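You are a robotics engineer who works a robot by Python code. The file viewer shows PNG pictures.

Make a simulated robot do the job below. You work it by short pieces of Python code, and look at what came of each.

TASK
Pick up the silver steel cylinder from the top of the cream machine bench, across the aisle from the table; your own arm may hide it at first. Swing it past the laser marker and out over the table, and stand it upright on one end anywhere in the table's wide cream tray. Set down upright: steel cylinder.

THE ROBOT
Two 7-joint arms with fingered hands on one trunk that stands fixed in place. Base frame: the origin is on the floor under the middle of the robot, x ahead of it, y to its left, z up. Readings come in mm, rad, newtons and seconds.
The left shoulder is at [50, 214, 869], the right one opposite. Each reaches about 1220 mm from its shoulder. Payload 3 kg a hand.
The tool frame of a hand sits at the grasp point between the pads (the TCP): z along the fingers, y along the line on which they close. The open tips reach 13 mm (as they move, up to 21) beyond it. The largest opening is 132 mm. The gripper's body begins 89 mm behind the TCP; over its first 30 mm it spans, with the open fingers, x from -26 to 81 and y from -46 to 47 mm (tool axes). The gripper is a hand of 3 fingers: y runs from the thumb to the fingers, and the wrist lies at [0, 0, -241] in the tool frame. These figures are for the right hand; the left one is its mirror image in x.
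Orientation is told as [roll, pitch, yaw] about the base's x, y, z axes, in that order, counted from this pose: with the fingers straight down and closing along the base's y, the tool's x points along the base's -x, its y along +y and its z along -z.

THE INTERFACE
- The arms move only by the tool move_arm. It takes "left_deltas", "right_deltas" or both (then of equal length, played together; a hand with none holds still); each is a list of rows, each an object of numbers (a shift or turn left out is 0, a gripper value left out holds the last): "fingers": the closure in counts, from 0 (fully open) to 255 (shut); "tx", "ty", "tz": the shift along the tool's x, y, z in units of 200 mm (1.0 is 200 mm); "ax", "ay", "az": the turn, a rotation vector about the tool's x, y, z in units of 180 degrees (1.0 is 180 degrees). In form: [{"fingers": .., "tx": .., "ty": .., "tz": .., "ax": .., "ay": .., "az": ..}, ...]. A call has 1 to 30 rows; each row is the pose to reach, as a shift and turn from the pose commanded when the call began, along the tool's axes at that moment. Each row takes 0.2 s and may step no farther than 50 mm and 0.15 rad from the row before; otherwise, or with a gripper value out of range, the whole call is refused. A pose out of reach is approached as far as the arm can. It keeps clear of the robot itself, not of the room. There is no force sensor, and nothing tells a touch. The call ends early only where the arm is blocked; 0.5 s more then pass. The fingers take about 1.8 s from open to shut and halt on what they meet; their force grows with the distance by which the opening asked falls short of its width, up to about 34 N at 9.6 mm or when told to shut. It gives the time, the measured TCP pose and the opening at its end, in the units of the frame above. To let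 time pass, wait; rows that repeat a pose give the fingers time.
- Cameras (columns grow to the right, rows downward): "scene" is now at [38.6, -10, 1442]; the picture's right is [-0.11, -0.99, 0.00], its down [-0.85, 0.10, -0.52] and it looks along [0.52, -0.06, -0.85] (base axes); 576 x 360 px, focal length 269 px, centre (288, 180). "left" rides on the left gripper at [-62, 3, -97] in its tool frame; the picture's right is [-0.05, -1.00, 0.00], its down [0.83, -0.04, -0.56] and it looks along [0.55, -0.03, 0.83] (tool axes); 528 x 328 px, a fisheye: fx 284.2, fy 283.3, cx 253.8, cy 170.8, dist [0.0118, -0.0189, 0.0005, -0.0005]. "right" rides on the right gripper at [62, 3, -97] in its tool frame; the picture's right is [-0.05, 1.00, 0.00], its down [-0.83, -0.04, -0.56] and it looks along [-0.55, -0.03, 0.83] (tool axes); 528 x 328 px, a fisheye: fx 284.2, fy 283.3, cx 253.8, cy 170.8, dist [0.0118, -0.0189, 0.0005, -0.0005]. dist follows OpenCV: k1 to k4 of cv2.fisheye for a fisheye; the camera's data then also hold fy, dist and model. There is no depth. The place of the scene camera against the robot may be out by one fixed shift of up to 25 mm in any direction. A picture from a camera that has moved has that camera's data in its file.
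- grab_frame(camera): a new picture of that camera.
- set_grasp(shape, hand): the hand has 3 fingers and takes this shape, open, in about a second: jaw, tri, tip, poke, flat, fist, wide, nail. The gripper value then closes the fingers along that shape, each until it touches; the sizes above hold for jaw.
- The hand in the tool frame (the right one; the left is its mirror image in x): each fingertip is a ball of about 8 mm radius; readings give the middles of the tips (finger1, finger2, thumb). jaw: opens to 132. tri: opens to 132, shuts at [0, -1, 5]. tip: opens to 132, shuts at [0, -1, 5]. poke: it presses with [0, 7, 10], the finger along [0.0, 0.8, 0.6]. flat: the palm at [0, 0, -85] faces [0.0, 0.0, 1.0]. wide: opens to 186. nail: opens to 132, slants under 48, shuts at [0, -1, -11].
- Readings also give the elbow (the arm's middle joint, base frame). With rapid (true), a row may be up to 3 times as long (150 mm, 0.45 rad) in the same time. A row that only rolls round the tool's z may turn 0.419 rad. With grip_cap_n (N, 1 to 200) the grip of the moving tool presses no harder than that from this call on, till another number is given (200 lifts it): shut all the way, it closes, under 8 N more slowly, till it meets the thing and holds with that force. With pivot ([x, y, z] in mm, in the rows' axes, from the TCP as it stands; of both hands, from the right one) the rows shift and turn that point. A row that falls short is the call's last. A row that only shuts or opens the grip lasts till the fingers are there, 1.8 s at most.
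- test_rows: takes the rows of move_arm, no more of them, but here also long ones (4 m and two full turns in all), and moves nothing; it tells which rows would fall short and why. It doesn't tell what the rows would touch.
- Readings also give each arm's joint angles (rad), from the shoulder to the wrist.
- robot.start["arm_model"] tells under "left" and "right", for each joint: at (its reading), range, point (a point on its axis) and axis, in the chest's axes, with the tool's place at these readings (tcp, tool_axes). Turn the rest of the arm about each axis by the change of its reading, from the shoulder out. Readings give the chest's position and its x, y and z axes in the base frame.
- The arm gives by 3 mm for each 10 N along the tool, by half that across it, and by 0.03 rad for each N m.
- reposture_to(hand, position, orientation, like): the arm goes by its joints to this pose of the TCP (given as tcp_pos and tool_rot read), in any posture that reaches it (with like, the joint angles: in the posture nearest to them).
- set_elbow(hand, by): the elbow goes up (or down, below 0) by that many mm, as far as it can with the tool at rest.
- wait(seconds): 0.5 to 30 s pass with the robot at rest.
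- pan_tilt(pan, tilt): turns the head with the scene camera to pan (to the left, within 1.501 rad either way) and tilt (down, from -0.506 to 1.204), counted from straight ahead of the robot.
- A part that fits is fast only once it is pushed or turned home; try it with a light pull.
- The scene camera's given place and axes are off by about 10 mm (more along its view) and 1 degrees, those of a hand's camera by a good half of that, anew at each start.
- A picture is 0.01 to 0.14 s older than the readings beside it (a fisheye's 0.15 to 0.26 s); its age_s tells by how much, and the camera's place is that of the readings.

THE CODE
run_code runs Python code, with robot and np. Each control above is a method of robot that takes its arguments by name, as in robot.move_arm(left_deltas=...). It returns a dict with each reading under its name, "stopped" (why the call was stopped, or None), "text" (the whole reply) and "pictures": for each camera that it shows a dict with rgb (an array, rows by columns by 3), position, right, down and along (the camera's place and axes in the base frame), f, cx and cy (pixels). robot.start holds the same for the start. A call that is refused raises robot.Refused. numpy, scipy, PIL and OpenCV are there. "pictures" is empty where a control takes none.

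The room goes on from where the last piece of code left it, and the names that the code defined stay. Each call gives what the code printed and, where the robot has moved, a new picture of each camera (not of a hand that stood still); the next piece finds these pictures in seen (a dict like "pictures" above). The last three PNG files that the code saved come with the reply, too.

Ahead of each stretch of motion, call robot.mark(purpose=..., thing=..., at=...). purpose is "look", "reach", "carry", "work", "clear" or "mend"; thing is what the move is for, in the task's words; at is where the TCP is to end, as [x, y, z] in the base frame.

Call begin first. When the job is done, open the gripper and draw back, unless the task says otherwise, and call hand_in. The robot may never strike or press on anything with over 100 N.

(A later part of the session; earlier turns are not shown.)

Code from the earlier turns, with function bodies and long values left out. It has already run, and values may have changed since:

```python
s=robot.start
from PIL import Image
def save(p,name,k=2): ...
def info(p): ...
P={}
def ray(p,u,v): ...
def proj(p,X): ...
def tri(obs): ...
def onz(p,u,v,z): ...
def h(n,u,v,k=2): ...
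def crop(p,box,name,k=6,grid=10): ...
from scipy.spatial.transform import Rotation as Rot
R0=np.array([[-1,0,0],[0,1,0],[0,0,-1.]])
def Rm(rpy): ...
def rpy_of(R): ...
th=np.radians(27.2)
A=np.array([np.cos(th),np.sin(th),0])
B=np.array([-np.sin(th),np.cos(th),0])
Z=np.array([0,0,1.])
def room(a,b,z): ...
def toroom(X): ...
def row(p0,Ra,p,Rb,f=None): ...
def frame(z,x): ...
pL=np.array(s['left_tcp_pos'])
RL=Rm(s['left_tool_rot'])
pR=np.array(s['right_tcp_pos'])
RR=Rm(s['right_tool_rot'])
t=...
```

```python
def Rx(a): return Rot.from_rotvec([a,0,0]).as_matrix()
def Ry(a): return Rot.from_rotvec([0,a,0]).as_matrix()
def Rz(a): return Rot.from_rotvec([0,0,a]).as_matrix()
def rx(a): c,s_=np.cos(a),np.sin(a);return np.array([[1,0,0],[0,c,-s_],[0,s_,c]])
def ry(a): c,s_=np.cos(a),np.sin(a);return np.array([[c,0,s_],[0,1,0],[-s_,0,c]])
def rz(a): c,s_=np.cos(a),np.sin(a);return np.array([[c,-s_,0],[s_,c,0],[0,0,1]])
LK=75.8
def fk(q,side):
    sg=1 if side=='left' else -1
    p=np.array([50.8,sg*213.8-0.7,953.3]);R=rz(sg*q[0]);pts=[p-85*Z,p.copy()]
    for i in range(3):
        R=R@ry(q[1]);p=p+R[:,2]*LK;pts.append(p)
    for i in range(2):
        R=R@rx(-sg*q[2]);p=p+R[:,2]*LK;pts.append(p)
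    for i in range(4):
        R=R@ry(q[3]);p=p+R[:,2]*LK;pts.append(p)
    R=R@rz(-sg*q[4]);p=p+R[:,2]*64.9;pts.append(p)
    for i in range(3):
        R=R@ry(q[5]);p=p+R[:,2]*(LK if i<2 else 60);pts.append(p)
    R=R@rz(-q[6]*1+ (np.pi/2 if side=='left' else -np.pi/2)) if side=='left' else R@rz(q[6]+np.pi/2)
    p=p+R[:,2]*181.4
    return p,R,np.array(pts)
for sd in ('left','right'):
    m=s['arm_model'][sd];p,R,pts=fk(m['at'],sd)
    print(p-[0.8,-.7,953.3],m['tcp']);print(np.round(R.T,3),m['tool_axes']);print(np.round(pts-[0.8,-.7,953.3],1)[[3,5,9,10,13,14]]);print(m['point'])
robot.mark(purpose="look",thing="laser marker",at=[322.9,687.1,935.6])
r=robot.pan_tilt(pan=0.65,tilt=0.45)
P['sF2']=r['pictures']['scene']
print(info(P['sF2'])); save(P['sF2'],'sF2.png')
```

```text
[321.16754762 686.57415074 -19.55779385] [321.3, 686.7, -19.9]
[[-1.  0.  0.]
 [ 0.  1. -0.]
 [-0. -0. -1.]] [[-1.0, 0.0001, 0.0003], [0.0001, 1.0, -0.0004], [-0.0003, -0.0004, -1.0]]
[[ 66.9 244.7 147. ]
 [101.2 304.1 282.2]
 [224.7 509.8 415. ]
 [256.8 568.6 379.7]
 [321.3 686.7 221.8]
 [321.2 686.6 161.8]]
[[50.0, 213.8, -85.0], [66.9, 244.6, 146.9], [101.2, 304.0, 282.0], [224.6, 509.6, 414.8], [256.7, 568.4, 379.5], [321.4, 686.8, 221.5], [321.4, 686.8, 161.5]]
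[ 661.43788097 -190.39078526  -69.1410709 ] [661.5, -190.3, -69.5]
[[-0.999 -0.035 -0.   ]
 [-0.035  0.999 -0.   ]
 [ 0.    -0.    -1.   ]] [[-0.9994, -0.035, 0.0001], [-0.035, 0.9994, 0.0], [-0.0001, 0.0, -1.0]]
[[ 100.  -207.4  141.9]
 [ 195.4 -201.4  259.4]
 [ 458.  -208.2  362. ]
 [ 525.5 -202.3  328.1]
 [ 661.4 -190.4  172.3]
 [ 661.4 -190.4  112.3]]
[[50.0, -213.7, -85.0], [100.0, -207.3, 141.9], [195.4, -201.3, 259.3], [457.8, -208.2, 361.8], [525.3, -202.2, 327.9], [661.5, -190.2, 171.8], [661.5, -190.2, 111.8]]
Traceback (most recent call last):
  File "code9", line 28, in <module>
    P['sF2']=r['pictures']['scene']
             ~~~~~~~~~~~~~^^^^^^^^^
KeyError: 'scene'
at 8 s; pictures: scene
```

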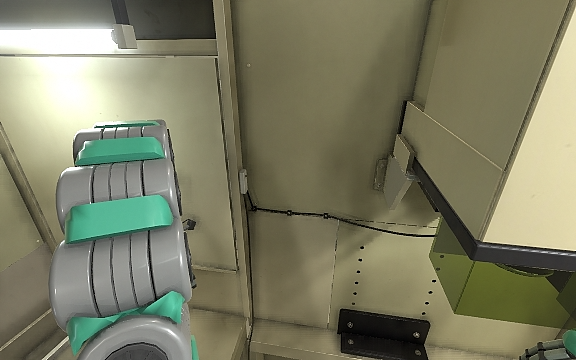

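```python
P['sF2']=robot.grab_frame(camera='scene')['pictures']['scene']
print(info(P['sF2'])); save(P['sF2'],'sF2.png')
def T(nm,o):
    X,e=tri(o);print(nm,X,'room',toroom(X),e);return X
T('body FL top of band',[h('sF',548,497),(P['sF2'],477,243)])
T('body FL bottom of band',[h('sF',548,529),(P['sF2'],473,260)])
T('shield FL',[h('sF',567,627),h('s0',438,138),(P['sF2'],454,313)])
T('shield BL',[h('sF',520,535),(P['sF2'],429,256)])
T('body back top step',[h('sF',441,262),(P['sF2'],410,101)])
T('clip1',[h('sF',336,516),h('s0',160,101),h('sL',944,229),(P['sF2'],326,216)])
T('white box',[h('sF',83,497),h('sL',779,98),(P['sF2'],243,181)])
def ona(p,u,v,a):
    o,d=ray(p,u,v);return toroom(o+d*(a-o@A)/(d@A))
def onb(p,u,v,b):
    o,d=ray(p,u,v);return toroom(o+d*(b-o@B)/(d@B))
for a in (280,300,320,340): print(a,ona(*h('sF',548,529),a),ona(*h('sF',778,477),a),ona(*h('sF',545,0),a),ona(*h('sF',840,0),a))
print('handle',onb(P['sF2'],188,224,700),ona(P['sF2'],188,224,520))
print('cyl',toroom([253,638,659]),'L',toroom(pL),'R',toroom(pR))
print('bench pts',[toroom(onz(*h('l0',*a),650)).tolist() for a in [(710,0),(760,180),(790,310),(400,0),(260,80),(245,100),(430,370),(530,540),(570,492),(655,465)]])
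```

```text
{'position': [52.1, 77.3, 1505.9], 'right': [0.6036, -0.7973, 0.0], 'down': [-0.3465, -0.2623, -0.9006], 'along': [0.7181, 0.5436, -0.4346], 'f': 268.9, 'cx': 288.0, 'cy': 180.0, 'age_s': 0.04}
body FL top of band [ 348.    56.5 1329.2] room [ 335. -109. 1329.] [[0.5, 2.5], [-0.1, -3.0]]
body FL bottom of band [ 338.2   55.3 1314.1] room [ 326. -105. 1314.] [[0.5, 2.4], [-0.2, -2.9]]
shield FL [ 375.3   49.7 1201.2] room [ 357. -127. 1201.] [[0.0, 1.7], [-0.2, 1.0], [1.0, -2.5]]
shield BL [ 461.9  100.7 1208.6] room [ 457. -122. 1209.] [[0.4, 2.0], [-0.0, -2.2]]
body back top step [ 652.5  219.7 1414.4] room [ 681. -103. 1414.] [[0.2, 0.9], [0.0, -1.0]]
clip1 [ 614.1  369.3 1097.1] room [ 715.   48. 1097.] [[0.8, 1.5], [-0.1, 1.5], [0.4, -2.0], [0.7, -0.8]]
white box [ 484.3  548.2 1201.1] room [ 681.  266. 1201.] [[0.6, 2.0], [-0.7, -1.6], [0.9, -0.5]]
280 [ 280.  -90. 1355.] [ 280. -227. 1352.] [ 280.  -93. 1570.] [ 280. -222. 1582.]
300 [ 300.  -96. 1339.] [ 300. -247. 1335.] [ 300. -100. 1575.] [ 300. -241. 1588.]
320 [ 320. -103. 1323.] [ 320. -267. 1319.] [ 320. -107. 1581.] [ 320. -261. 1594.]
340 [ 340. -109. 1306.] [ 340. -287. 1302.] [ 340. -113. 1586.] [ 340. -280. 1600.]
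handle [1050.  700.  757.] [ 520.  341. 1167.]
cyl [517. 452. 659.] L [601. 464. 936.] R [ 500. -471.  884.]
bench pts [[617.0, 312.0, 650.0], [480.0, 315.0, 650.0], [357.0, 313.0, 650.0], [692.0, 498.0, 650.0], [693.0, 610.0, 650.0], [687.0, 627.0, 650.0], [426.0, 614.0, 650.0], [174.0, 629.0, 650.0], [233.0, 561.0, 650.0], [233.0, 471.0, 650.0]]
at 8 s; pictures: sF2.png
```

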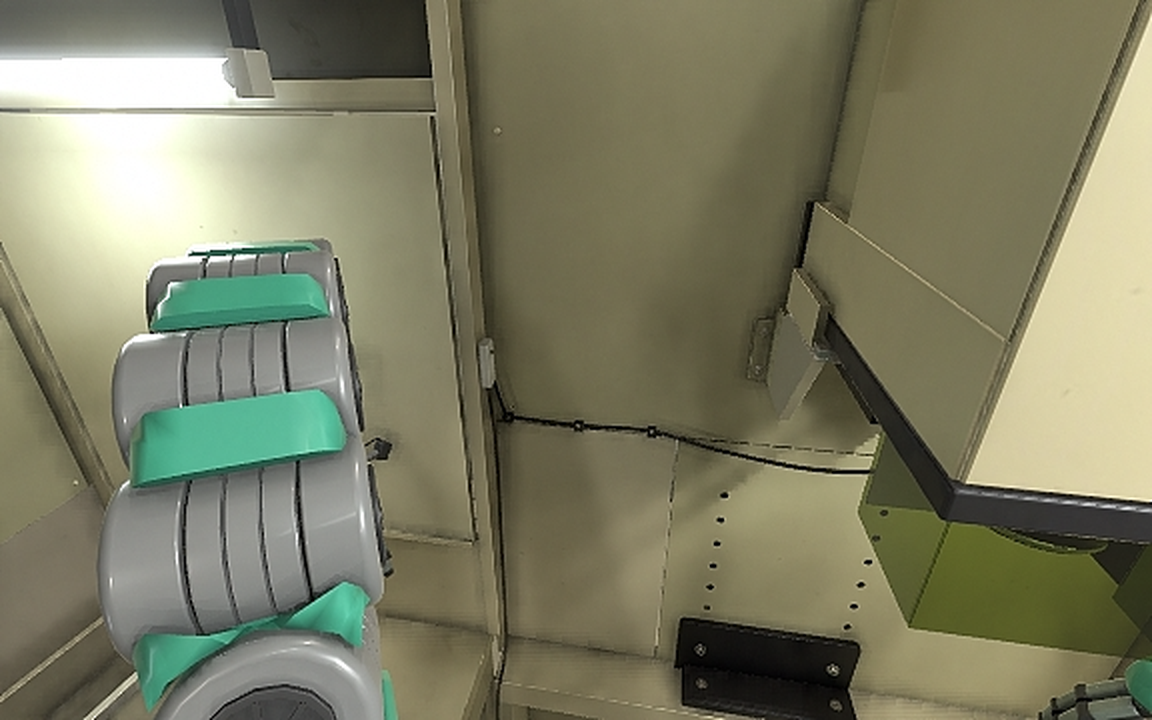

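```python
LIM=np.array(s['arm_model']['left']['range'])
BOX={ # room coords: a,b,z ranges
'body':((322,720),(-298,-100),(1300,2200)),
'shield':((352,490),(-285,-118),(1192,1310)),
'mount':((590,720),(-360,-40),(1200,1430)),
'wall':((700,900),(-700,1000),(0,2200)),
'post':((670,720),(240,320),(0,2200)),
'ledge':((630,720),(-650,320),(0,660)),
'bracket':((640,720),(-310,-15),(600,740)),
'side':((435,900),(-1500,-630),(0,2200)),
'table':((-1150,440),(-1500,-655),(0,785)),
'bench':((-600,700),(305,1100),(0,650)),
'fixture':((-200,240),(340,600),(600,900)),
'rail':((-200,700),(640,1000),(600,850)),
}
def spheres(q,side):
    p,R,pts=fk(q,side);S=[]
    for i,x in enumerate(pts[2:],2): S.append((x,72 if i<=9 else 58 if i<=13 else 42))
    sg=-1 if side=='left' else 1
    for loc,rad in [((0,0,-150),36),((0,0,-110),48),((sg*62,0,-100),25),((0,0,-50),42),((0,0,0),30)]:
        S.append((p+R@np.array(loc),rad))
    return np.array([x for x,_ in S]),np.array([x for _,x in S],float)
RM=np.array([A,B,Z])
def clear(q,side,skip=()):
    C,rad=spheres(q,side);Cr=C@RM.T;out={}
    for n,bx in BOX.items():
        if n in skip: continue
        bx=np.array(bx);d=np.maximum(bx[:,0]-Cr,Cr-bx[:,1])
        dist=np.linalg.norm(np.maximum(d,0),axis=1)+np.minimum(d.max(1),0)-rad
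        out[n]=dist.min()
    return out
def armdist(ql,qr):
    C,r1=spheres(ql,'left');D,r2=spheres(qr,'right')
    return (np.linalg.norm(C[:,None]-D[None],axis=2)-r1[:,None]-r2[None]).min()
def jac(q,side):
    p,R,_=fk(q,side);J=np.zeros((6,7))
    for i in range(7):
        d=np.array(q,float);d[i]+=1e-5;p2,R2,_=fk(d,side)
        J[:3,i]=(p2-p)/1e-5/1000;J[3:,i]=Rot.from_matrix(R2@R.T).as_rotvec()/1e-5*0.3
    return p,R,J
def ik(q,side,pt,Rt,W=np.ones(7),it=15):
    q=np.array(q,float)
    for _ in range(it):
        p,R,J=jac(q,side);e=np.r_[(pt-p)/1000,Rot.from_matrix(Rt@R.T).as_rotvec()*0.3]
        if np.linalg.norm(e)<1e-5:break
        Jw=J*W;q=np.clip(q+W*(Jw.T@np.linalg.solve(Jw@Jw.T+1e-4*np.eye(6),e)),LIM[:,0],LIM[:,1])
    return q,np.linalg.norm(e)*1000
def slerp(Ra,Rb,t): return Ra@Rot.from_rotvec(Rot.from_matrix(Ra.T@Rb).as_rotvec()*t).as_matrix()
def ease(t): return t*t*(3-2*t)
def bez(pts,t):
    pts=[np.array(x,float) for x in pts]
    while len(pts)>1: pts=[a*(1-t)+b*t for a,b in zip(pts[:-1],pts[1:])]
    return pts[0]
def sim(q,side,path,W=np.ones(7),every=3,other=None,skip=()):
    for i,(p,R) in enumerate(path):
        q,e=ik(q,side,p,R,W);c=clear(q,side,skip);k=sorted(c,key=c.get)[:2]
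        if i%every==0 or i==len(path)-1:
            print(i,toroom(p),np.round(q,2),'err%.1f'%e,'elb',toroom(fk(q,side)[2][9]),[(n,int(c[n])) for n in k], '' if other is None else int(armdist(q,other) if side=='left' else armdist(other,q)))
    return q
qL=np.array(s['left_joint angles']);qR=np.array(s['right_joint angles'])
RRp=rz(-0.1)@ry(-0.35)@R0
N=24
pathR=[(bez([pR,room(330,-600,890),room(-70,-720,885)],ease((i+1)/N)),slerp(RR,RRp,ease((i+1)/N))) for i in range(N)]
print(clear(qR,'right'))
q1=sim(qR,'right',pathR)
q2=sim(qR,'right',pathR,W=1/np.array([1,3,2,4,1,3,1.]))
rowsR=[row(pR,RR,p,R) for p,R in pathR]
print(robot.test_rows(right_deltas=rowsR)['text'])
```

```text
{'body': np.float64(26.24078109983276), 'shield': np.float64(45.873408541960146), 'mount': np.float64(95.39420921544914), 'wall': np.float64(140.19353629857864), 'post': np.float64(657.5748695315178), 'ledge': np.float64(228.82505292254655), 'bracket': np.float64(228.19014565926153), 'side': np.float64(98.80080944754565), 'table': np.float64(186.94052097341478), 'bench': np.float64(574.2781737805794), 'fixture': np.float64(502.0729180823256), 'rail': np.float64(805.8743584079649)}
0 [ 499. -472.  884.] [-0.12  0.22  0.08  0.34 -0.14  0.37 -1.51] err0.0 elb [ 310. -395. 1317.] [('body', 25), ('shield', 45)] 
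3 [ 474. -490.  885.] [-0.08  0.21  0.09  0.37 -0.17  0.34 -1.53] err0.0 elb [ 287. -407. 1325.] [('body', 42), ('shield', 67)] 
6 [ 421. -524.  886.] [ 0.02  0.17  0.1   0.42 -0.23  0.29 -1.56] err0.0 elb [ 237. -430. 1339.] [('side', 60), ('body', 84)] 
9 [ 340. -567.  887.] [ 0.19  0.13  0.13  0.48 -0.32  0.24 -1.63] err0.0 elb [ 162. -458. 1352.] [('side', 78), ('table', 104)] 
12 [ 236. -613.  887.] [ 0.45  0.1   0.17  0.53 -0.44  0.2  -1.76] err0.0 elb [  61. -484. 1357.] [('table', 80), ('side', 166)] 
15 [ 122. -657.  887.] [ 0.75  0.08  0.25  0.55 -0.58  0.18 -1.95] err0.0 elb [ -56. -499. 1348.] [('table', 71), ('side', 281)] 
18 [  17. -693.  886.] [ 0.98  0.09  0.36  0.54 -0.71  0.21 -2.15] err0.0 elb [-161. -495. 1326.] [('table', 70), ('body', 318)] 
21 [ -54. -715.  885.] [ 1.07  0.1   0.44  0.5  -0.79  0.25 -2.31] err0.0 elb [-224. -484. 1304.] [('table', 70), ('body', 321)] 
23 [ -70. -720.  885.] [ 1.08  0.1   0.46  0.49 -0.8   0.26 -2.35] err0.0 elb [-236. -481. 1298.] [('table', 69), ('body', 322)] 
0 [ 499. -472.  884.] [-0.13  0.22  0.08  0.34 -0.14  0.37 -1.51] err0.0 elb [ 310. -395. 1317.] [('body', 25), ('shield', 46)] 
3 [ 474. -490.  885.] [-0.08  0.21  0.09  0.37 -0.17  0.34 -1.53] err0.0 elb [ 287. -407. 1325.] [('body', 42), ('shield', 67)] 
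6 [ 421. -524.  886.] [ 0.02  0.17  0.1   0.42 -0.23  0.29 -1.56] err0.0 elb [ 237. -430. 1339.] [('side', 60), ('body', 84)] 
9 [ 340. -567.  887.] [ 0.19  0.13  0.13  0.48 -0.31  0.24 -1.63] err0.0 elb [ 162. -458. 1352.] [('side', 78), ('table', 104)] 
12 [ 236. -613.  887.] [ 0.45  0.1   0.17  0.53 -0.42  0.2  -1.77] err0.0 elb [  62. -484. 1357.] [('table', 80), ('side', 166)] 
15 [ 122. -657.  887.] [ 0.75  0.08  0.24  0.55 -0.54  0.18 -1.98] err0.0 elb [ -52. -498. 1350.] [('table', 71), ('side', 281)] 
18 [  17. -693.  886.] [ 0.99  0.09  0.32  0.54 -0.61  0.2  -2.22] err0.0 elb [-153. -496. 1333.] [('table', 70), ('body', 318)] 
21 [ -54. -715.  885.] [ 1.11  0.1   0.38  0.51 -0.63  0.23 -2.4 ] err0.0 elb [-212. -490. 1316.] [('table', 70), ('body', 323)] 
23 [ -70. -720.  885.] [ 1.12  0.11  0.39  0.5  -0.63  0.24 -2.45] err0.0 elb [-223. -488. 1312.] [('table', 69), ('body', 324)] 
every row is in reach
right fingertips at the last pose, as now bent (base frame): [[267.0, -599.0, 876.0], [289.0, -601.0, 884.0], [263.0, -748.0, 881.0]]
at 8 s; pictures: scene
```

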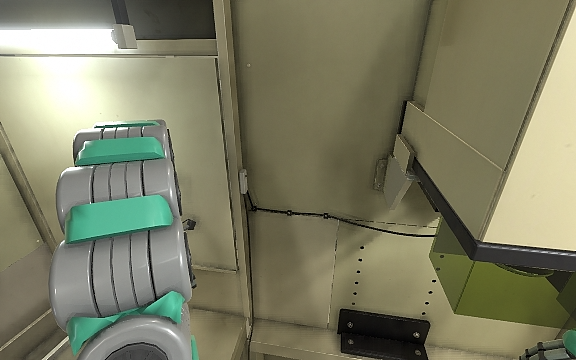

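```python
pathR=[(bez([pR,room(290,-550,900),room(-70,-720,890)],ease((i+1)/N)),slerp(RR,RRp,ease((i+1)/N))) for i in range(N)]
rowsR=[row(pR,RR,p,R) for p,R in pathR]
print(max(np.linalg.norm(a[0]-b[0]) for a,b in zip(pathR[:-1],pathR[1:])))
robot.mark(purpose="clear",thing="right arm out of the way of the swing to the table",at=pathR[-1][0].round().tolist())
r=robot.move_arm(right_deltas=rowsR)
print(r['stopped']);print(r['text'])
cmdR=pathR[-1]
for W in (np.ones(7),1/np.array([1,3,2,4,1,3,1.])):
    sim(qR,'right',pathR,W=W,every=100)
P['r1']=robot.grab_frame(camera='right')['pictures']['right'];save(P['r1'],'r1.png');print(info(P['r1']))
```

```text
40.37579027311502
None
time_s: 12.8
left_tcp_pos: [322.8, 687.1, 935.5]
left_tool_rot: [0.001, 0.0, 0.0]
left_grip_width: 131.7
left_shape: jaw
left_fingertips: [[-12.0, 74.4, 5.0], [12.0, 73.8, 5.2], [0.1, -75.2, 4.1]]
left_joint angles: [1.07, 0.157, -0.021, 0.396, 0.042, 0.363, 0.499]
left_elbow: [225.2, 510.9, 1368.2]
right_tcp_pos: [267.4, -673.6, 890.3]
right_tool_rot: [0.001, -0.348, -0.097]
right_grip_width: 131.8
right_shape: jaw
right_fingertips: [[12.0, 73.8, 5.3], [-11.9, 74.3, 5.0], [-1.0, -75.7, 3.6]]
right_joint angles: [1.066, 0.096, 0.469, 0.49, -0.799, 0.267, -2.351]
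right_elbow: [10.0, -535.3, 1297.0]
right joints allow a turn about the tool's z of: [6.283, -0.698]
chest position: [0.8, -0.7, 953.3]
chest axes: [[1.0, 0.0, 0.0], [0.0, 1.0, 0.0], [0.0, 0.0, 1.0]]
head pan, tilt: [0.648, 0.45]
0 [ 498. -472.  884.] [-0.12  0.22  0.08  0.34 -0.14  0.36 -1.51] err0.0 elb [ 310. -395. 1317.] [('body', 25), ('shield', 45)] 
23 [ -70. -720.  890.] [ 1.08  0.1   0.46  0.49 -0.79  0.26 -2.36] err0.0 elb [-235. -480. 1301.] [('table', 74), ('body', 322)] 
0 [ 498. -472.  884.] [-0.13  0.22  0.08  0.34 -0.14  0.36 -1.51] err0.0 elb [ 310. -395. 1317.] [('body', 25), ('shield', 45)] 
23 [ -70. -720.  890.] [ 1.12  0.1   0.39  0.5  -0.62  0.24 -2.45] err0.0 elb [-223. -486. 1315.] [('table', 74), ('body', 324)] 
{'position': [177.1, -660.6, 960.0], 'right': [0.1447, 0.9893, 0.021], 'down': [0.5835, -0.1024, 0.8057], 'along': [0.7992, -0.1044, -0.592], 'f': 284.2, 'cx': 253.8, 'cy': 170.8, 'fy': 283.3, 'dist': [0.0118, -0.0189, 0.0005, -0.0005], 'model': 'fisheye', 'age_s': 0.218}
at 13 s; pictures: scene, right, r1.png
```

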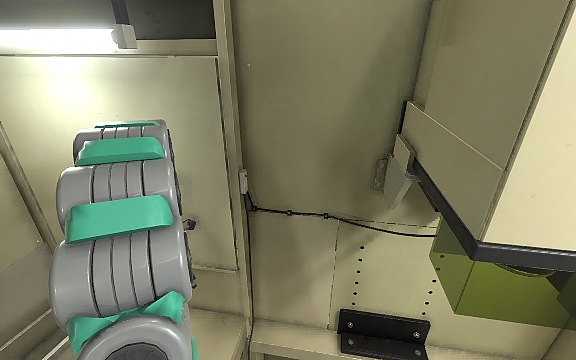

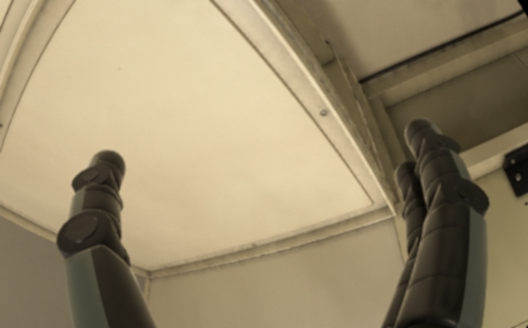

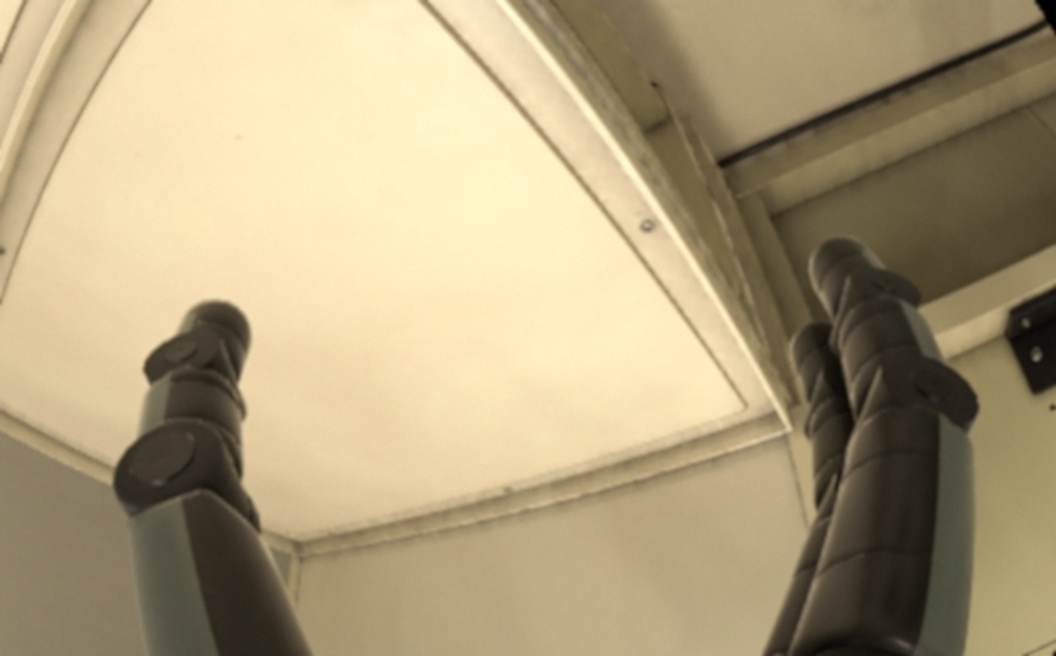

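```python
qR=np.array(r['right_joint angles'])
crop(P['r1'],(300,90,420,240),'a.png',7)
crop(P['r0'],(0,60,130,210),'b.png',7)
T('inner corner',[h('r1',747,406),h('r0',103,246)])
T('rim corner',[h('r1',790,428),h('r0',140,280)])
T('screw left',[h('r1',507,490),(P['sR'],153,148.5)])
T('screw divider',[h('r1',1,251),(P['sR'],294.5,129.7)])
for z in (730,745,760):
    print(z,'r1',[toroom(onz(*h('r1',*a),z)).tolist() for a in [(747,406),(600,207),(424,2),(647,225),(150,3),(2,298)]])
    print(z,'r0',[toroom(onz(*h('r0',*a),z)).tolist() for a in [(103,246),(20,118),(10,358)]])
```

```text
inner corner [ 715.6 -471.8  679.4] room [ 421. -747.  679.] [[0.1, -0.3], [-0.3, 0.4]]
rim corner [ 730.6 -423.6  706.5] room [ 456. -711.  706.] [[0.0, -0.0], [-0.1, 0.1]]
screw left [ 913.7 -768.7  676.8] room [  461. -1101.   677.] [[-1.7, 2.7], [0.1, 1.9]]
screw divider [  406.5 -1281.    585.3] room [ -224. -1325.   585.] [[1.2, 0.9], [0.7, -0.0]]
730 r1 [[320.0, -733.0, 730.0], [44.0, -737.0, 730.0], [-97.0, -738.0, 730.0], [70.0, -722.0, 730.0], [-185.0, -826.0, 730.0], [-181.0, -1135.0, 730.0]]
730 r0 [[425.0, -695.0, 730.0], [328.0, -693.0, 730.0], [428.0, -858.0, 730.0]]
745 r1 [[290.0, -729.0, 745.0], [32.0, -733.0, 745.0], [-100.0, -734.0, 745.0], [56.0, -718.0, 745.0], [-182.0, -815.0, 745.0], [-178.0, -1105.0, 745.0]]
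745 r0 [[426.0, -680.0, 745.0], [335.0, -678.0, 745.0], [430.0, -833.0, 745.0]]
760 r1 [[259.0, -725.0, 760.0], [19.0, -728.0, 760.0], [-103.0, -729.0, 760.0], [42.0, -715.0, 760.0], [-180.0, -805.0, 760.0], [-176.0, -1075.0, 760.0]]
760 r0 [[427.0, -665.0, 760.0], [342.0, -663.0, 760.0], [430.0, -809.0, 760.0]]
at 13 s; pictures: a.png, b.png
```

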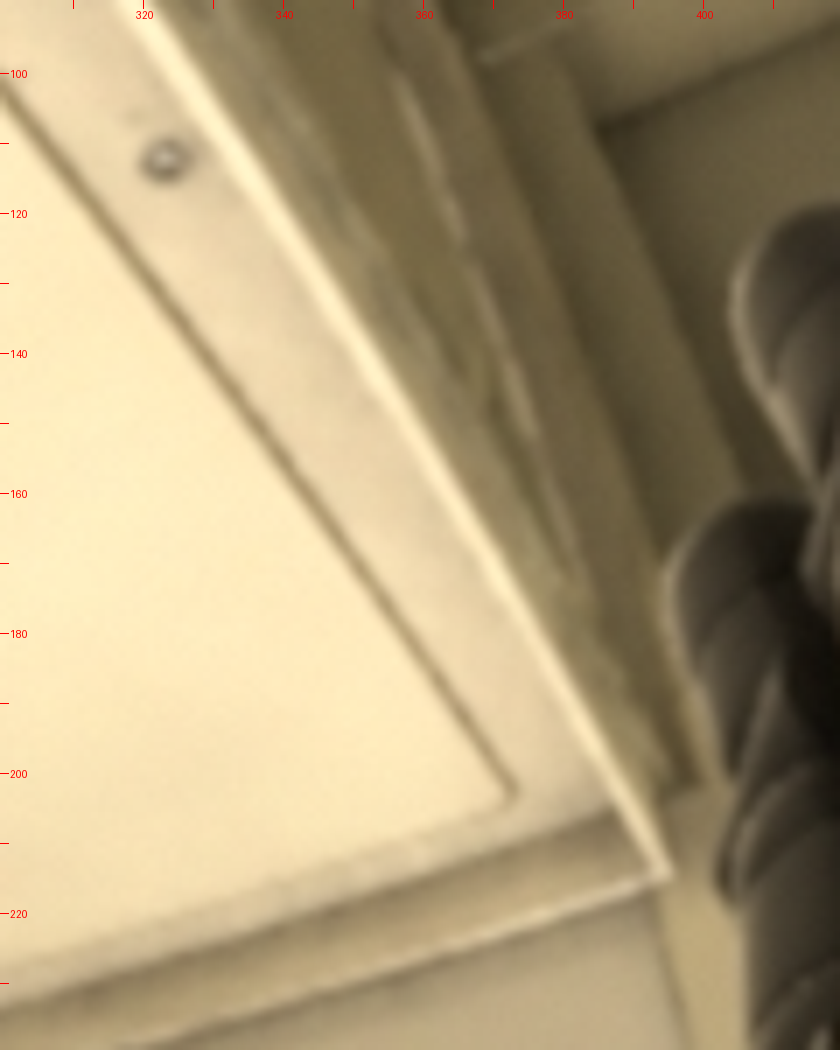

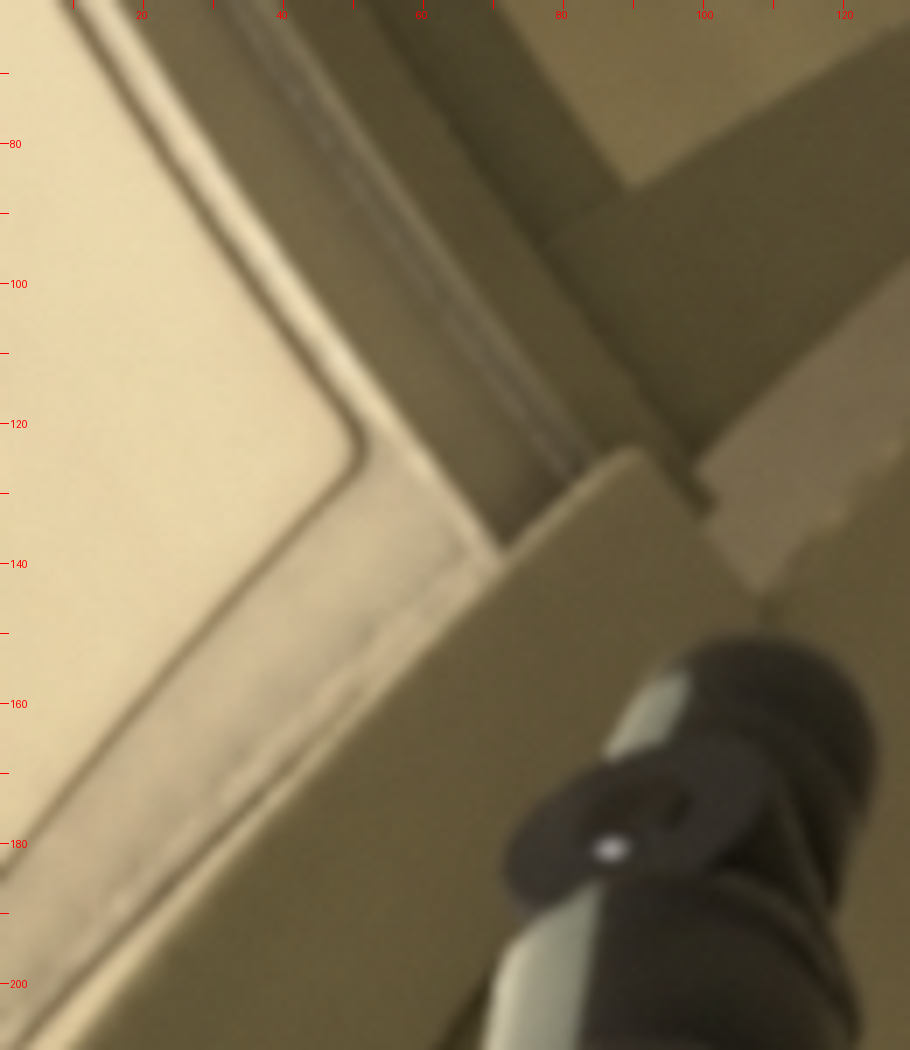

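```python
BOX['table']=((-1150,460),(-1500,-700),(0,710))
BOX['side']=((445,900),(-1500,-650),(0,2200))
phi=np.radians(13);yaw=np.radians(38.4)
Rg=rz(yaw)@ry(phi)@R0
pg=np.array([268,649,662.])
pre=pg-Rg[:,2]*105
N=9
pathL=[(bez([pL,pre],ease((i+1)/N)),slerp(RL,Rg,ease((i+1)/N))) for i in range(N)]
qpre=sim(qL,'left',pathL,every=2)
sim(qpre,'left',[(pg,Rg)],skip=('bench',))
rows=[row(pL,RL,p,R,f=int(130*(i+1)/N)) for i,(p,R) in enumerate(pathL)]
robot.mark(purpose="reach",thing="steel cylinder",at=pre.round().tolist())
r=robot.move_arm(left_deltas=rows)
print(r['stopped']);print(r['text'])
cmdL=pathL[-1]
P['l1']=robot.grab_frame(camera='left')['pictures']['left'];save(P['l1'],'l1.png');print(info(P['l1']))
```

```text
0 [600. 463. 930.] [ 1.07  0.16 -0.03  0.4   0.05  0.36  0.52] err0.0 elb [ 437.  349. 1366.] [('wall', 18), ('post', 91)] 
2 [590. 462. 891.] [ 1.1   0.18 -0.06  0.41  0.09  0.34  0.66] err0.0 elb [ 457.  350. 1343.] [('wall', 19), ('post', 93)] 
4 [576. 461. 836.] [ 1.13  0.21 -0.11  0.41  0.15  0.33  0.86] err0.0 elb [ 485.  355. 1304.] [('wall', 24), ('post', 85)] 
6 [564. 460. 786.] [ 1.16  0.24 -0.16  0.41  0.2   0.32  1.04] err0.0 elb [ 508.  365. 1265.] [('wall', 31), ('post', 82)] 
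8 [558. 459. 764.] [ 1.18  0.25 -0.17  0.41  0.22  0.32  1.12] err0.0 elb [ 517.  370. 1246.] [('wall', 30), ('post', 83)] 
0 [535. 455. 662.] [ 1.18  0.31 -0.17  0.44  0.23  0.23  1.12] err0.0 elb [ 536.  392. 1170.] [('wall', 50), ('post', 80)] 
None
time_s: 15.1
left_tcp_pos: [284.9, 662.6, 763.4]
left_tool_rot: [0.002, 0.227, 0.668]
left_grip_width: 67.9
left_shape: jaw
left_fingertips: [[-12.1, 41.5, 5.1], [11.9, 40.8, 4.8], [0.1, -42.7, 3.4]]
left_joint angles: [1.175, 0.253, -0.168, 0.412, 0.216, 0.312, 1.124]
left_elbow: [289.1, 564.3, 1245.4]
right_tcp_pos: [267.2, -673.9, 890.4]
right_tool_rot: [0.001, -0.348, -0.097]
right_grip_width: 131.8
right_shape: jaw
right_fingertips: [[12.0, 73.8, 5.3], [-11.9, 74.3, 5.0], [-1.0, -75.7, 3.6]]
right_joint angles: [1.065, 0.096, 0.471, 0.489, -0.799, 0.269, -2.353]
right_elbow: [9.9, -533.8, 1296.9]
left joints allow a turn about the tool's z of: [4.538, -2.094]
chest position: [0.8, -0.7, 953.3]
chest axes: [[1.0, 0.0, 0.0], [0.0, 1.0, 0.0], [0.0, 0.0, 1.0]]
head pan, tilt: [0.648, 0.45]
{'position': [348.5, 718.4, 844.0], 'right': [0.6587, -0.7522, -0.0136], 'down': [-0.5103, -0.46, 0.7266], 'along': [-0.5528, -0.4718, -0.6869], 'f': 284.2, 'cx': 253.8, 'cy': 170.8, 'fy': 283.3, 'dist': [0.0118, -0.0189, 0.0005, -0.0005], 'model': 'fisheye', 'age_s': 0.209}
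at 15 s; pictures: scene, left, l1.png
```

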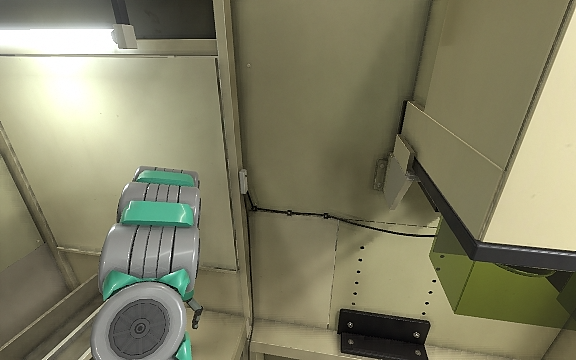

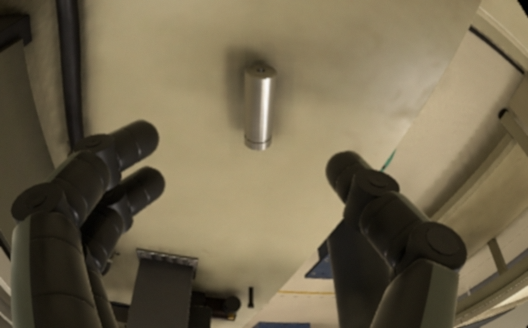

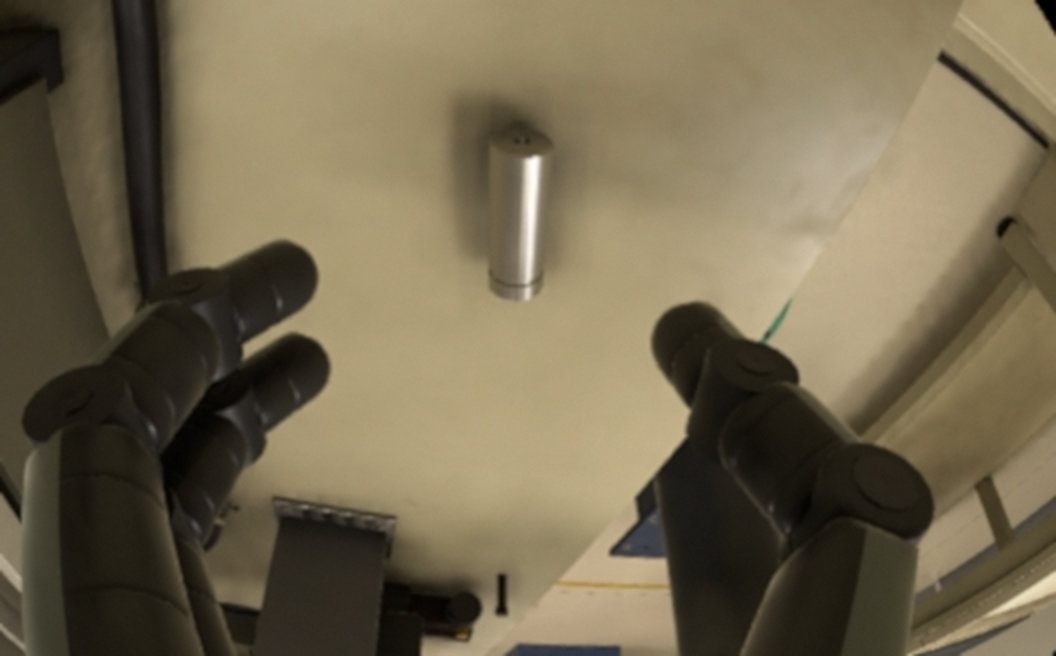

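```python
qL=np.array(r['left_joint angles']);rl1=r
def cropg(p,box,name,k=10,grid=5,gain=1.0,lines=()):
    from PIL import ImageDraw
    a=np.clip((p['rgb']/255.)**(1/gain)*255,0,255).astype('uint8')
    im=Image.fromarray(a).crop(box); im=im.resize((im.width*k,im.height*k),Image.BICUBIC)
    d=ImageDraw.Draw(im)
    for x in range((box[0]//grid+1)*grid,box[2],grid):
        X=(x-box[0]+.5)*k; d.line([(X,0),(X,8)],fill=(255,0,0))
        if x%(2*grid)==0: d.text((X-8,9),str(x),fill=(255,0,0))
    for y in range((box[1]//grid+1)*grid,box[3],grid):
        Y=(y-box[1]+.5)*k; d.line([(0,Y),(8,Y)],fill=(255,0,0))
        if y%(2*grid)==0: d.text((10,Y-5),str(y),fill=(255,0,0))
    for L in lines:
        for X in L:
            u,v=proj(p,X);u=(u-box[0]+.5)*k;v=(v-box[1]+.5)*k;d.ellipse([u-1,v-1,u+1,v+1],fill=(0,255,255))
    im.save(name)
cropg(P['l1'],(220,45,300,160),'a.png',9,gain=1.4)
cropg(P['l1'],(120,235,270,328),'b.png',7,gain=1.4)
T('base plate corner R',[(P['l0'],325.5,231.5),h('l1',396,516)])
T('base plate corner L',[(P['l0'],281,246),h('l1',273,497)])
T('bolt tip',[(P['l0'],382.5,242),h('l1',502,575)])
T('brass',[(P['l0'],379.5,276),h('l1',463,634)])
T('near end top',[(P['l0'],273,82),h('l1',520,156)])
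T('far end top',[(P['l0'],297.5,119.5),h('l1',516,300)])
```

```text
base plate corner R [ 10.2 534.9 665.4] room [254. 471. 665.] [[0.3, -0.2], [-0.5, 0.1]]
base plate corner L [-29.1 616.4 668.8] room [256. 562. 669.] [[-0.1, 0.0], [0.1, 0.0]]
bolt tip [-21.9 403.2 668.1] room [165. 369. 668.] [[-0.3, 0.2], [0.5, -0.1]]
brass [-78.7 402.1 713.9] room [114. 394. 714.] [[0.1, -0.1], [-0.2, 0.0]]
near end top [286.9 661.8 684.8] room [558. 457. 685.] [[-0.2, 0.4], [0.8, -0.4]]
far end top [240.8 624.7 688.2] room [500. 446. 688.] [[0.6, -0.8], [-1.7, 0.7]]
at 15 s; pictures: a.png, b.png
```

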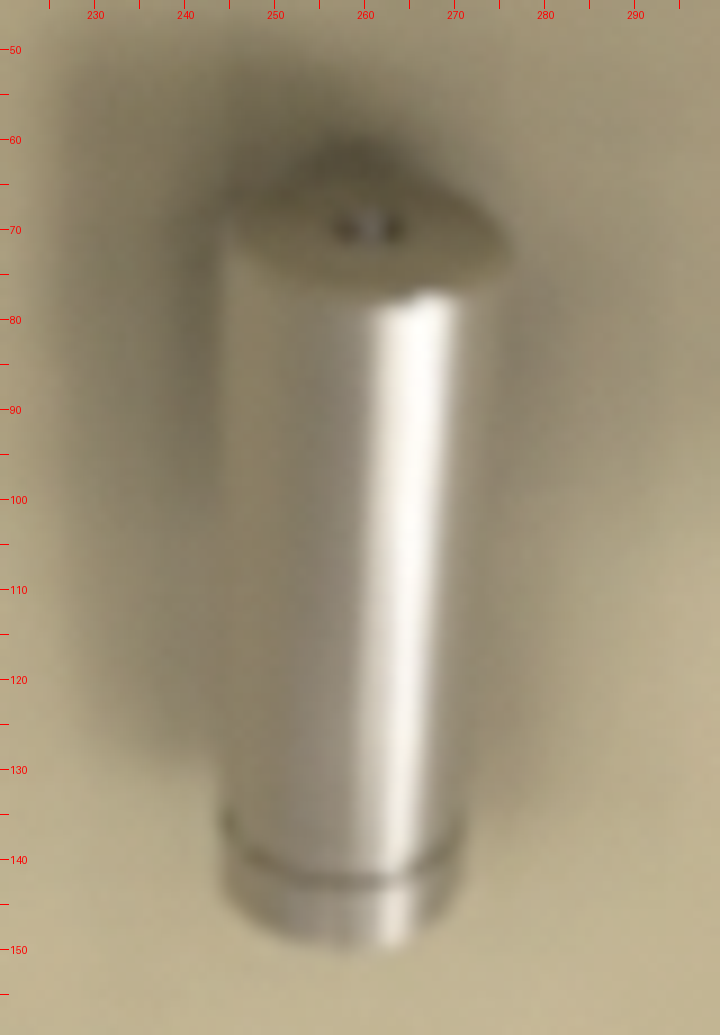

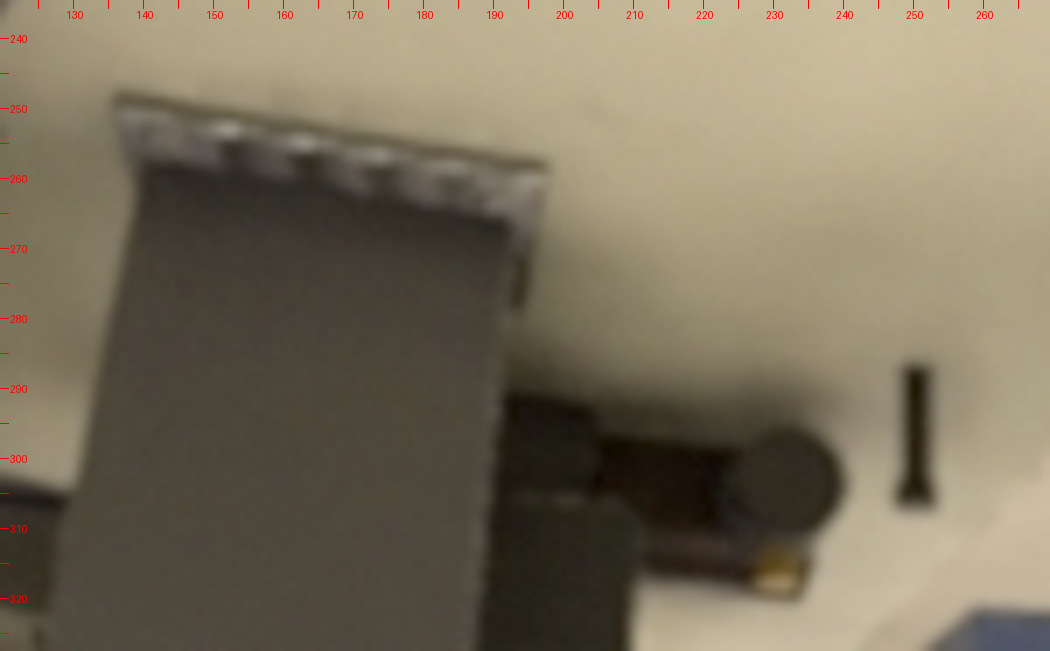

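```python
def pose(r,side='left'): return np.array(r[side+'_tcp_pos']),Rm(r[side+'_tool_rot'])
def ballrim(p,c,rad,n=40):
    d=c-p['position'];D=np.linalg.norm(d);d=d/D;u=np.cross(d,[0.3,0.2,1]);u/=np.linalg.norm(u);v=np.cross(d,u)
    rr=rad*np.sqrt(1-(rad/D)**2);cc=c-d*rad*rad/D
    return [cc+rr*(u*np.cos(t)+v*np.sin(t)) for t in np.linspace(0,2*np.pi,n,endpoint=False)]
def tips(r,side='left'):
    p,R=pose(r,side);return [p+R@np.array(t) for t in r[side+'_fingertips']]
cropg(P['l1'],(100,105,400,215),'a.png',5,gain=1.5,lines=[ballrim(P['l1'],c,8) for c in tips(rl1)])
cropg(P['l0'],(30,105,470,215),'b.png',3,gain=1.5,lines=[ballrim(P['l0'],c,8) for c in tips(s)])
for n,rr in (('l0',s),('l1',rl1)):
    p,R=pose(rr);print(R.T@(P[n]['position']-p),[np.round(R.T@P[n][k],4) for k in ('right','down','along')])
```

```text
[-60.7          3.79559813 -95.5962522 ] [array([-0.0533, -0.9986, -0.0014]), array([ 0.8308, -0.0435, -0.5547]), array([ 0.554 , -0.0307,  0.8321])]
[-64.18634953   4.60662277 -97.53897457] [array([-5.290e-02, -9.985e-01, -3.000e-04]), array([ 0.8315, -0.0439, -0.5538]), array([ 0.553 , -0.0296,  0.8327])]
at 15 s; pictures: a.png, b.png
```

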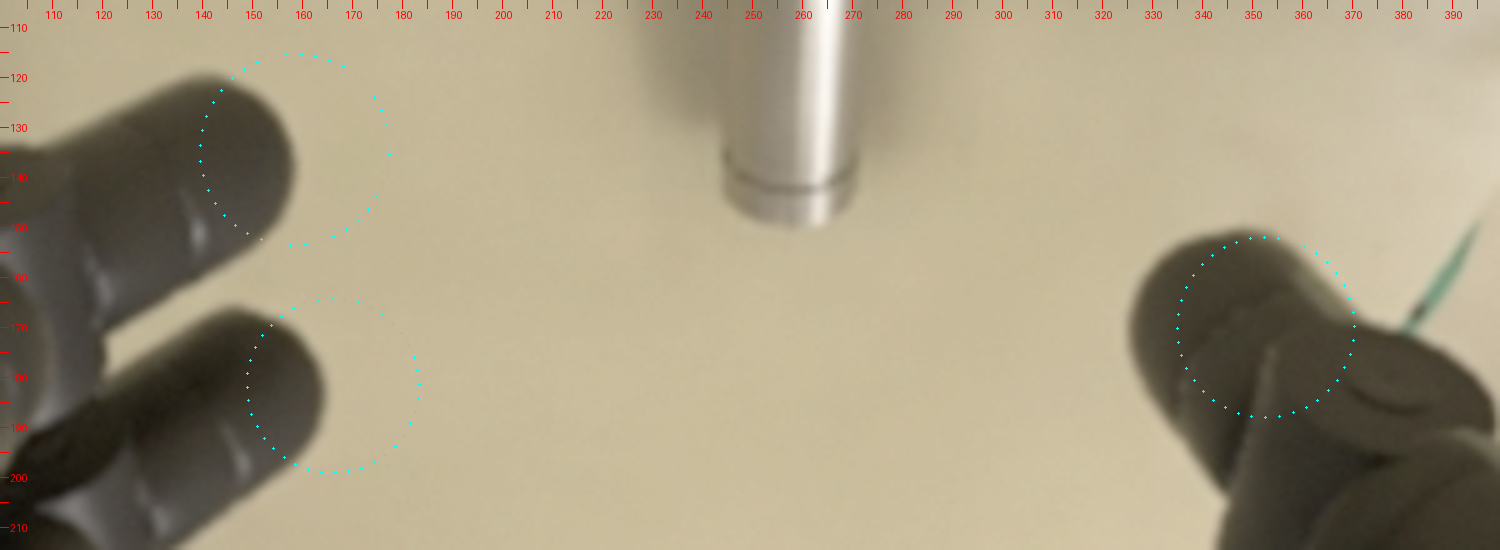

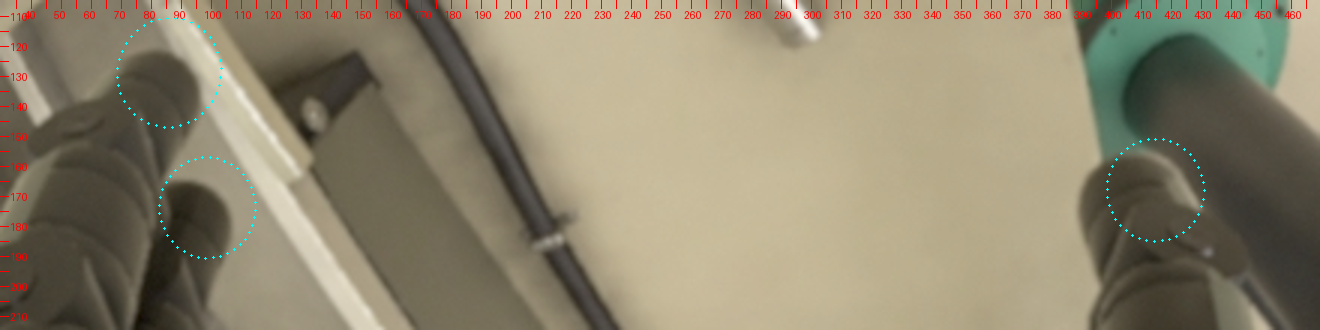

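```python
from scipy.optimize import least_squares
CAM0={'left':(np.array([-62,3,-97.]),np.array([[-0.0531,-0.9986,-0.0008],[0.8312,-0.0437,-0.5543],[0.5535,-0.030,0.8324]]))}
U,_,Vt=np.linalg.svd(CAM0['left'][1]);CAM0['left']=(CAM0['left'][0],U@Vt)
def mkcam(pic,p,R,c,side='left'):
    t0,M=CAM0[side];M=M@Rot.from_rotvec(c[3:6]).as_matrix().T
    q=dict(pic);q['position']=p+R@(t0+c[:3]);q['right'],q['down'],q['along']=(R@M.T).T;return q
def cylres(cam,c0,ax,rad,uv):  # signed distance of a pixel's ray from the cylinder's side, in px
    o,d=ray(cam,*uv);n=np.cross(d,ax);n/=np.linalg.norm(n)
    return (abs((c0-o)@n)-rad)/np.linalg.norm(c0-o)*284
def rimres(cam,c0,ax,rad,uv):
    u=np.cross(ax,[0.1,0.2,1]);u/=np.linalg.norm(u);v=np.cross(ax,u)
    o,d=ray(cam,*uv);t=np.linspace(0,2*np.pi,720,endpoint=False)
    X=c0+rad*(np.outer(np.cos(t),u)+np.outer(np.sin(t),v))-o;X/=np.linalg.norm(X,axis=1)[:,None]
    return np.linalg.norm(X-d,axis=1).min()*284
views={'l0':pose(s),'l1':pose(rl1)}
for n,rr in (('l0',s),('l1',rl1)): print(n,views[n][0],fk(rr['left_joint angles'],'left')[0])
tipobs={'l0':(s['left_fingertips'],[(81,137),(91.5,179.5),(405,172)]),'l1':(rl1['left_fingertips'],[(140.5,137.5),(147.5,182.7),(344,170)])}
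stat=[{'l0':(325.7,231.3),'l1':(197.5,257.7)},{'l0':(281,246),'l1':(135.7,248)},{'l0':(382.3,242),'l1':(250.3,286.8)},{'l0':(379.5,276),'l1':(230.5,316.5)},{'l0':(388,256.5),'l1':(250.2,306.3)}]
X0=np.array([tri([(P[k],*v) for k,v in o.items()])[0] for o in stat])
side={'l1':[(244.3,80),(244,110),(244,136),(276.3,74),(271.3,136)]}
near={'l1':[(260,77.7),(250,75.3),(270,76),(276.5,72),(244.5,70)],'l0':[(275.5,79.3),(270.5,83)]}
far={'l1':[(258,150),(250,148.3),(266,148.3)],'l0':[(301,118.3),(294,121),(303,116.5)]}
def unpack(x):
    c=x[:6];n0=x[6:9];yw,Lc,rad=x[9:12];ax=-np.array([np.cos(yw),np.sin(yw),0]);return c,n0,ax,Lc,rad
def res(x):
    c,n0,ax,Lc,rad=unpack(x);nv=len(views);dp=x[12:12+3*nv].reshape(-1,3);X=x[12+3*nv:].reshape(-1,3)
    cams={k:mkcam(P[k],v[0]+dp[i],v[1],c) for i,(k,v) in enumerate(views.items())}
    e=list(c[:3]/4)+list(c[3:]/0.008)+list(dp.ravel()/0.7)
    for k,(T3,uv) in tipobs.items():
        cam=mkcam(P[k],np.zeros(3),np.eye(3),c)
        for t3,u in zip(T3,uv): e+=list((proj(cam,t3)-u)/4)
    for o,Xi in zip(stat,X):
        for k,u in o.items(): e+=list((proj(cams[k],Xi)-u)/0.7)
    for k,L in side.items(): e+=[cylres(cams[k],n0,ax,rad,u)/0.7 for u in L]
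    for k,L in near.items(): e+=[rimres(cams[k],n0,ax,rad,u)/0.8 for u in L]
    for k,L in far.items(): e+=[rimres(cams[k],n0+ax*Lc,ax,rad,u)/0.8 for u in L]
    e+=list((proj(cams['l1'],n0)-[260.5,70])/0.7)
    return np.array(e)
x0=np.r_[np.zeros(6),287,662,676,0.67,60,10,np.zeros(6),X0.ravel()]
sol=least_squares(res,x0,x_scale=np.r_[1,1,1,.003,.003,.003,1,1,1,.01,1,1,np.ones(len(x0)-12)],diff_step=None)
sd=np.sqrt(np.diag(np.linalg.inv(sol.jac.T@sol.jac)))
print(np.round(sol.x[:18],3));print(np.round(sd[:12],3));print(np.round(sol.x[18:].reshape(-1,3),1));print(np.round(sol.fun,1))
```

```text
l0 [322.9 687.1 935.6] [321.93938688 685.72393221 933.42075497]
l1 [284.9 662.6 763.4] [286.49478262 662.95526631 762.48851587]
[-1.91400e+00 -3.82700e+00  1.74900e+00  6.00000e-03  1.00000e-03
  0.00000e+00  2.88687e+02  6.54620e+02  6.67808e+02  6.96000e-01
  6.37410e+01  1.07760e+01 -9.40000e-02 -1.97000e-01 -1.20000e-02
  9.40000e-02  1.97000e-01  1.20000e-02]
[1.198 1.292 1.404 0.006 0.006 0.007 1.699 1.907 4.497 0.01  1.632 0.35 ]
[[  7.3 525.5 660.1]
 [-34.3 608.8 662.2]
 [-26.9 391.4 662.4]
 [-85.  390.4 709.3]
 [-31.5 387.9 698.6]]
[-0.5 -1.   0.4  0.7  0.2  0.  -0.1 -0.3 -0.   0.1  0.3  0.  -0.9 -0.3
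 -0.1 -0.  -0.3  0.2  0.6 -0.4  1.2  0.2 -0.7  0.2  0.5 -0.3 -0.4  0.1
 -0.4  0.1  0.3  0.  -0.3  0.3  0.3 -0.1  0.1 -0.1 -0.1  0.   0.2 -0.1
 -0.2  0.  -0.   0.2  0.1 -0.1  0.1  0.6  0.1  0.3  0.1  0.2  0.6  0.5
  0.2  0.3  0.   0.3  0.2  0.2 -0.  -0.1]
at 15 s; pictures: none, as the robot has not moved
```

```python
c,n0,ax,Lc,rad=unpack(sol.x)
yaw=sol.x[9];Rg=rz(yaw)@ry(phi)@R0
pg=n0+ax*18-Rg[:,2]*4.5+Z*0.6
pre2=pg-Rg[:,2]*33
def line(cmd,p,R,N,f0=None,f1=None):
    path=[(bez([cmd[0],p],ease((i+1)/N)),slerp(cmd[1],R,ease((i+1)/N))) for i in range(N)]
    rows=[row(cmd[0],cmd[1],a,b,None if f1 is None else int(round(f0+(f1-f0)*min(1,(i+1)/max(1,N-1))))) for i,(a,b) in enumerate(path)]
    return path,rows
path,rows=line(cmdL,pre2,Rg,5,130,178)
robot.mark(purpose="reach",thing="steel cylinder",at=pg.round().tolist())
r=robot.move_arm(left_deltas=rows);cmdL=path[-1]
print(r['stopped'],pre2);print(r['text'][:420]);rl2=r
P['l2']=robot.grab_frame(camera='left')['pictures']['left'];print(info(P['l2']))
cropg(P['l2'],(160,70,360,260),'a.png',5,gain=1.4)
cropg(P['l2'],(100,220,300,328),'b.png',5,gain=1.4)
```

```text
None [281.34668704 648.4883769  704.94680789]
time_s: 16.6
left_tcp_pos: [279.5, 646.3, 702.8]
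left_tool_rot: [-0.001, 0.228, 0.693]
left_grip_width: 38.9
left_shape: jaw
left_fingertips: [[-12.4, 28.0, 5.8], [12.0, 28.2, 4.8], [-0.6, -29.0, 4.4]]
left_joint angles: [1.161, 0.281, -0.166, 0.431, 0.232, 0.26, 1.145]
left_elbow: [295.4, 578.0, 1204.3]
right_tcp_pos: [267.2, -674.1, 890.4]
right_tool_rot: [0.001, -0.348, -0.097]
right_grip_width: 131.8
right_shape:
{'position': [342.1, 704.1, 784.8], 'right': [0.6775, -0.7354, -0.0124], 'down': [-0.4975, -0.4707, 0.7286], 'along': [-0.5416, -0.4876, -0.6848], 'f': 284.2, 'cx': 253.8, 'cy': 170.8, 'fy': 283.3, 'dist': [0.0118, -0.0189, 0.0005, -0.0005], 'model': 'fisheye', 'age_s': 0.224}
at 17 s; pictures: scene, left, a.png, b.png
```

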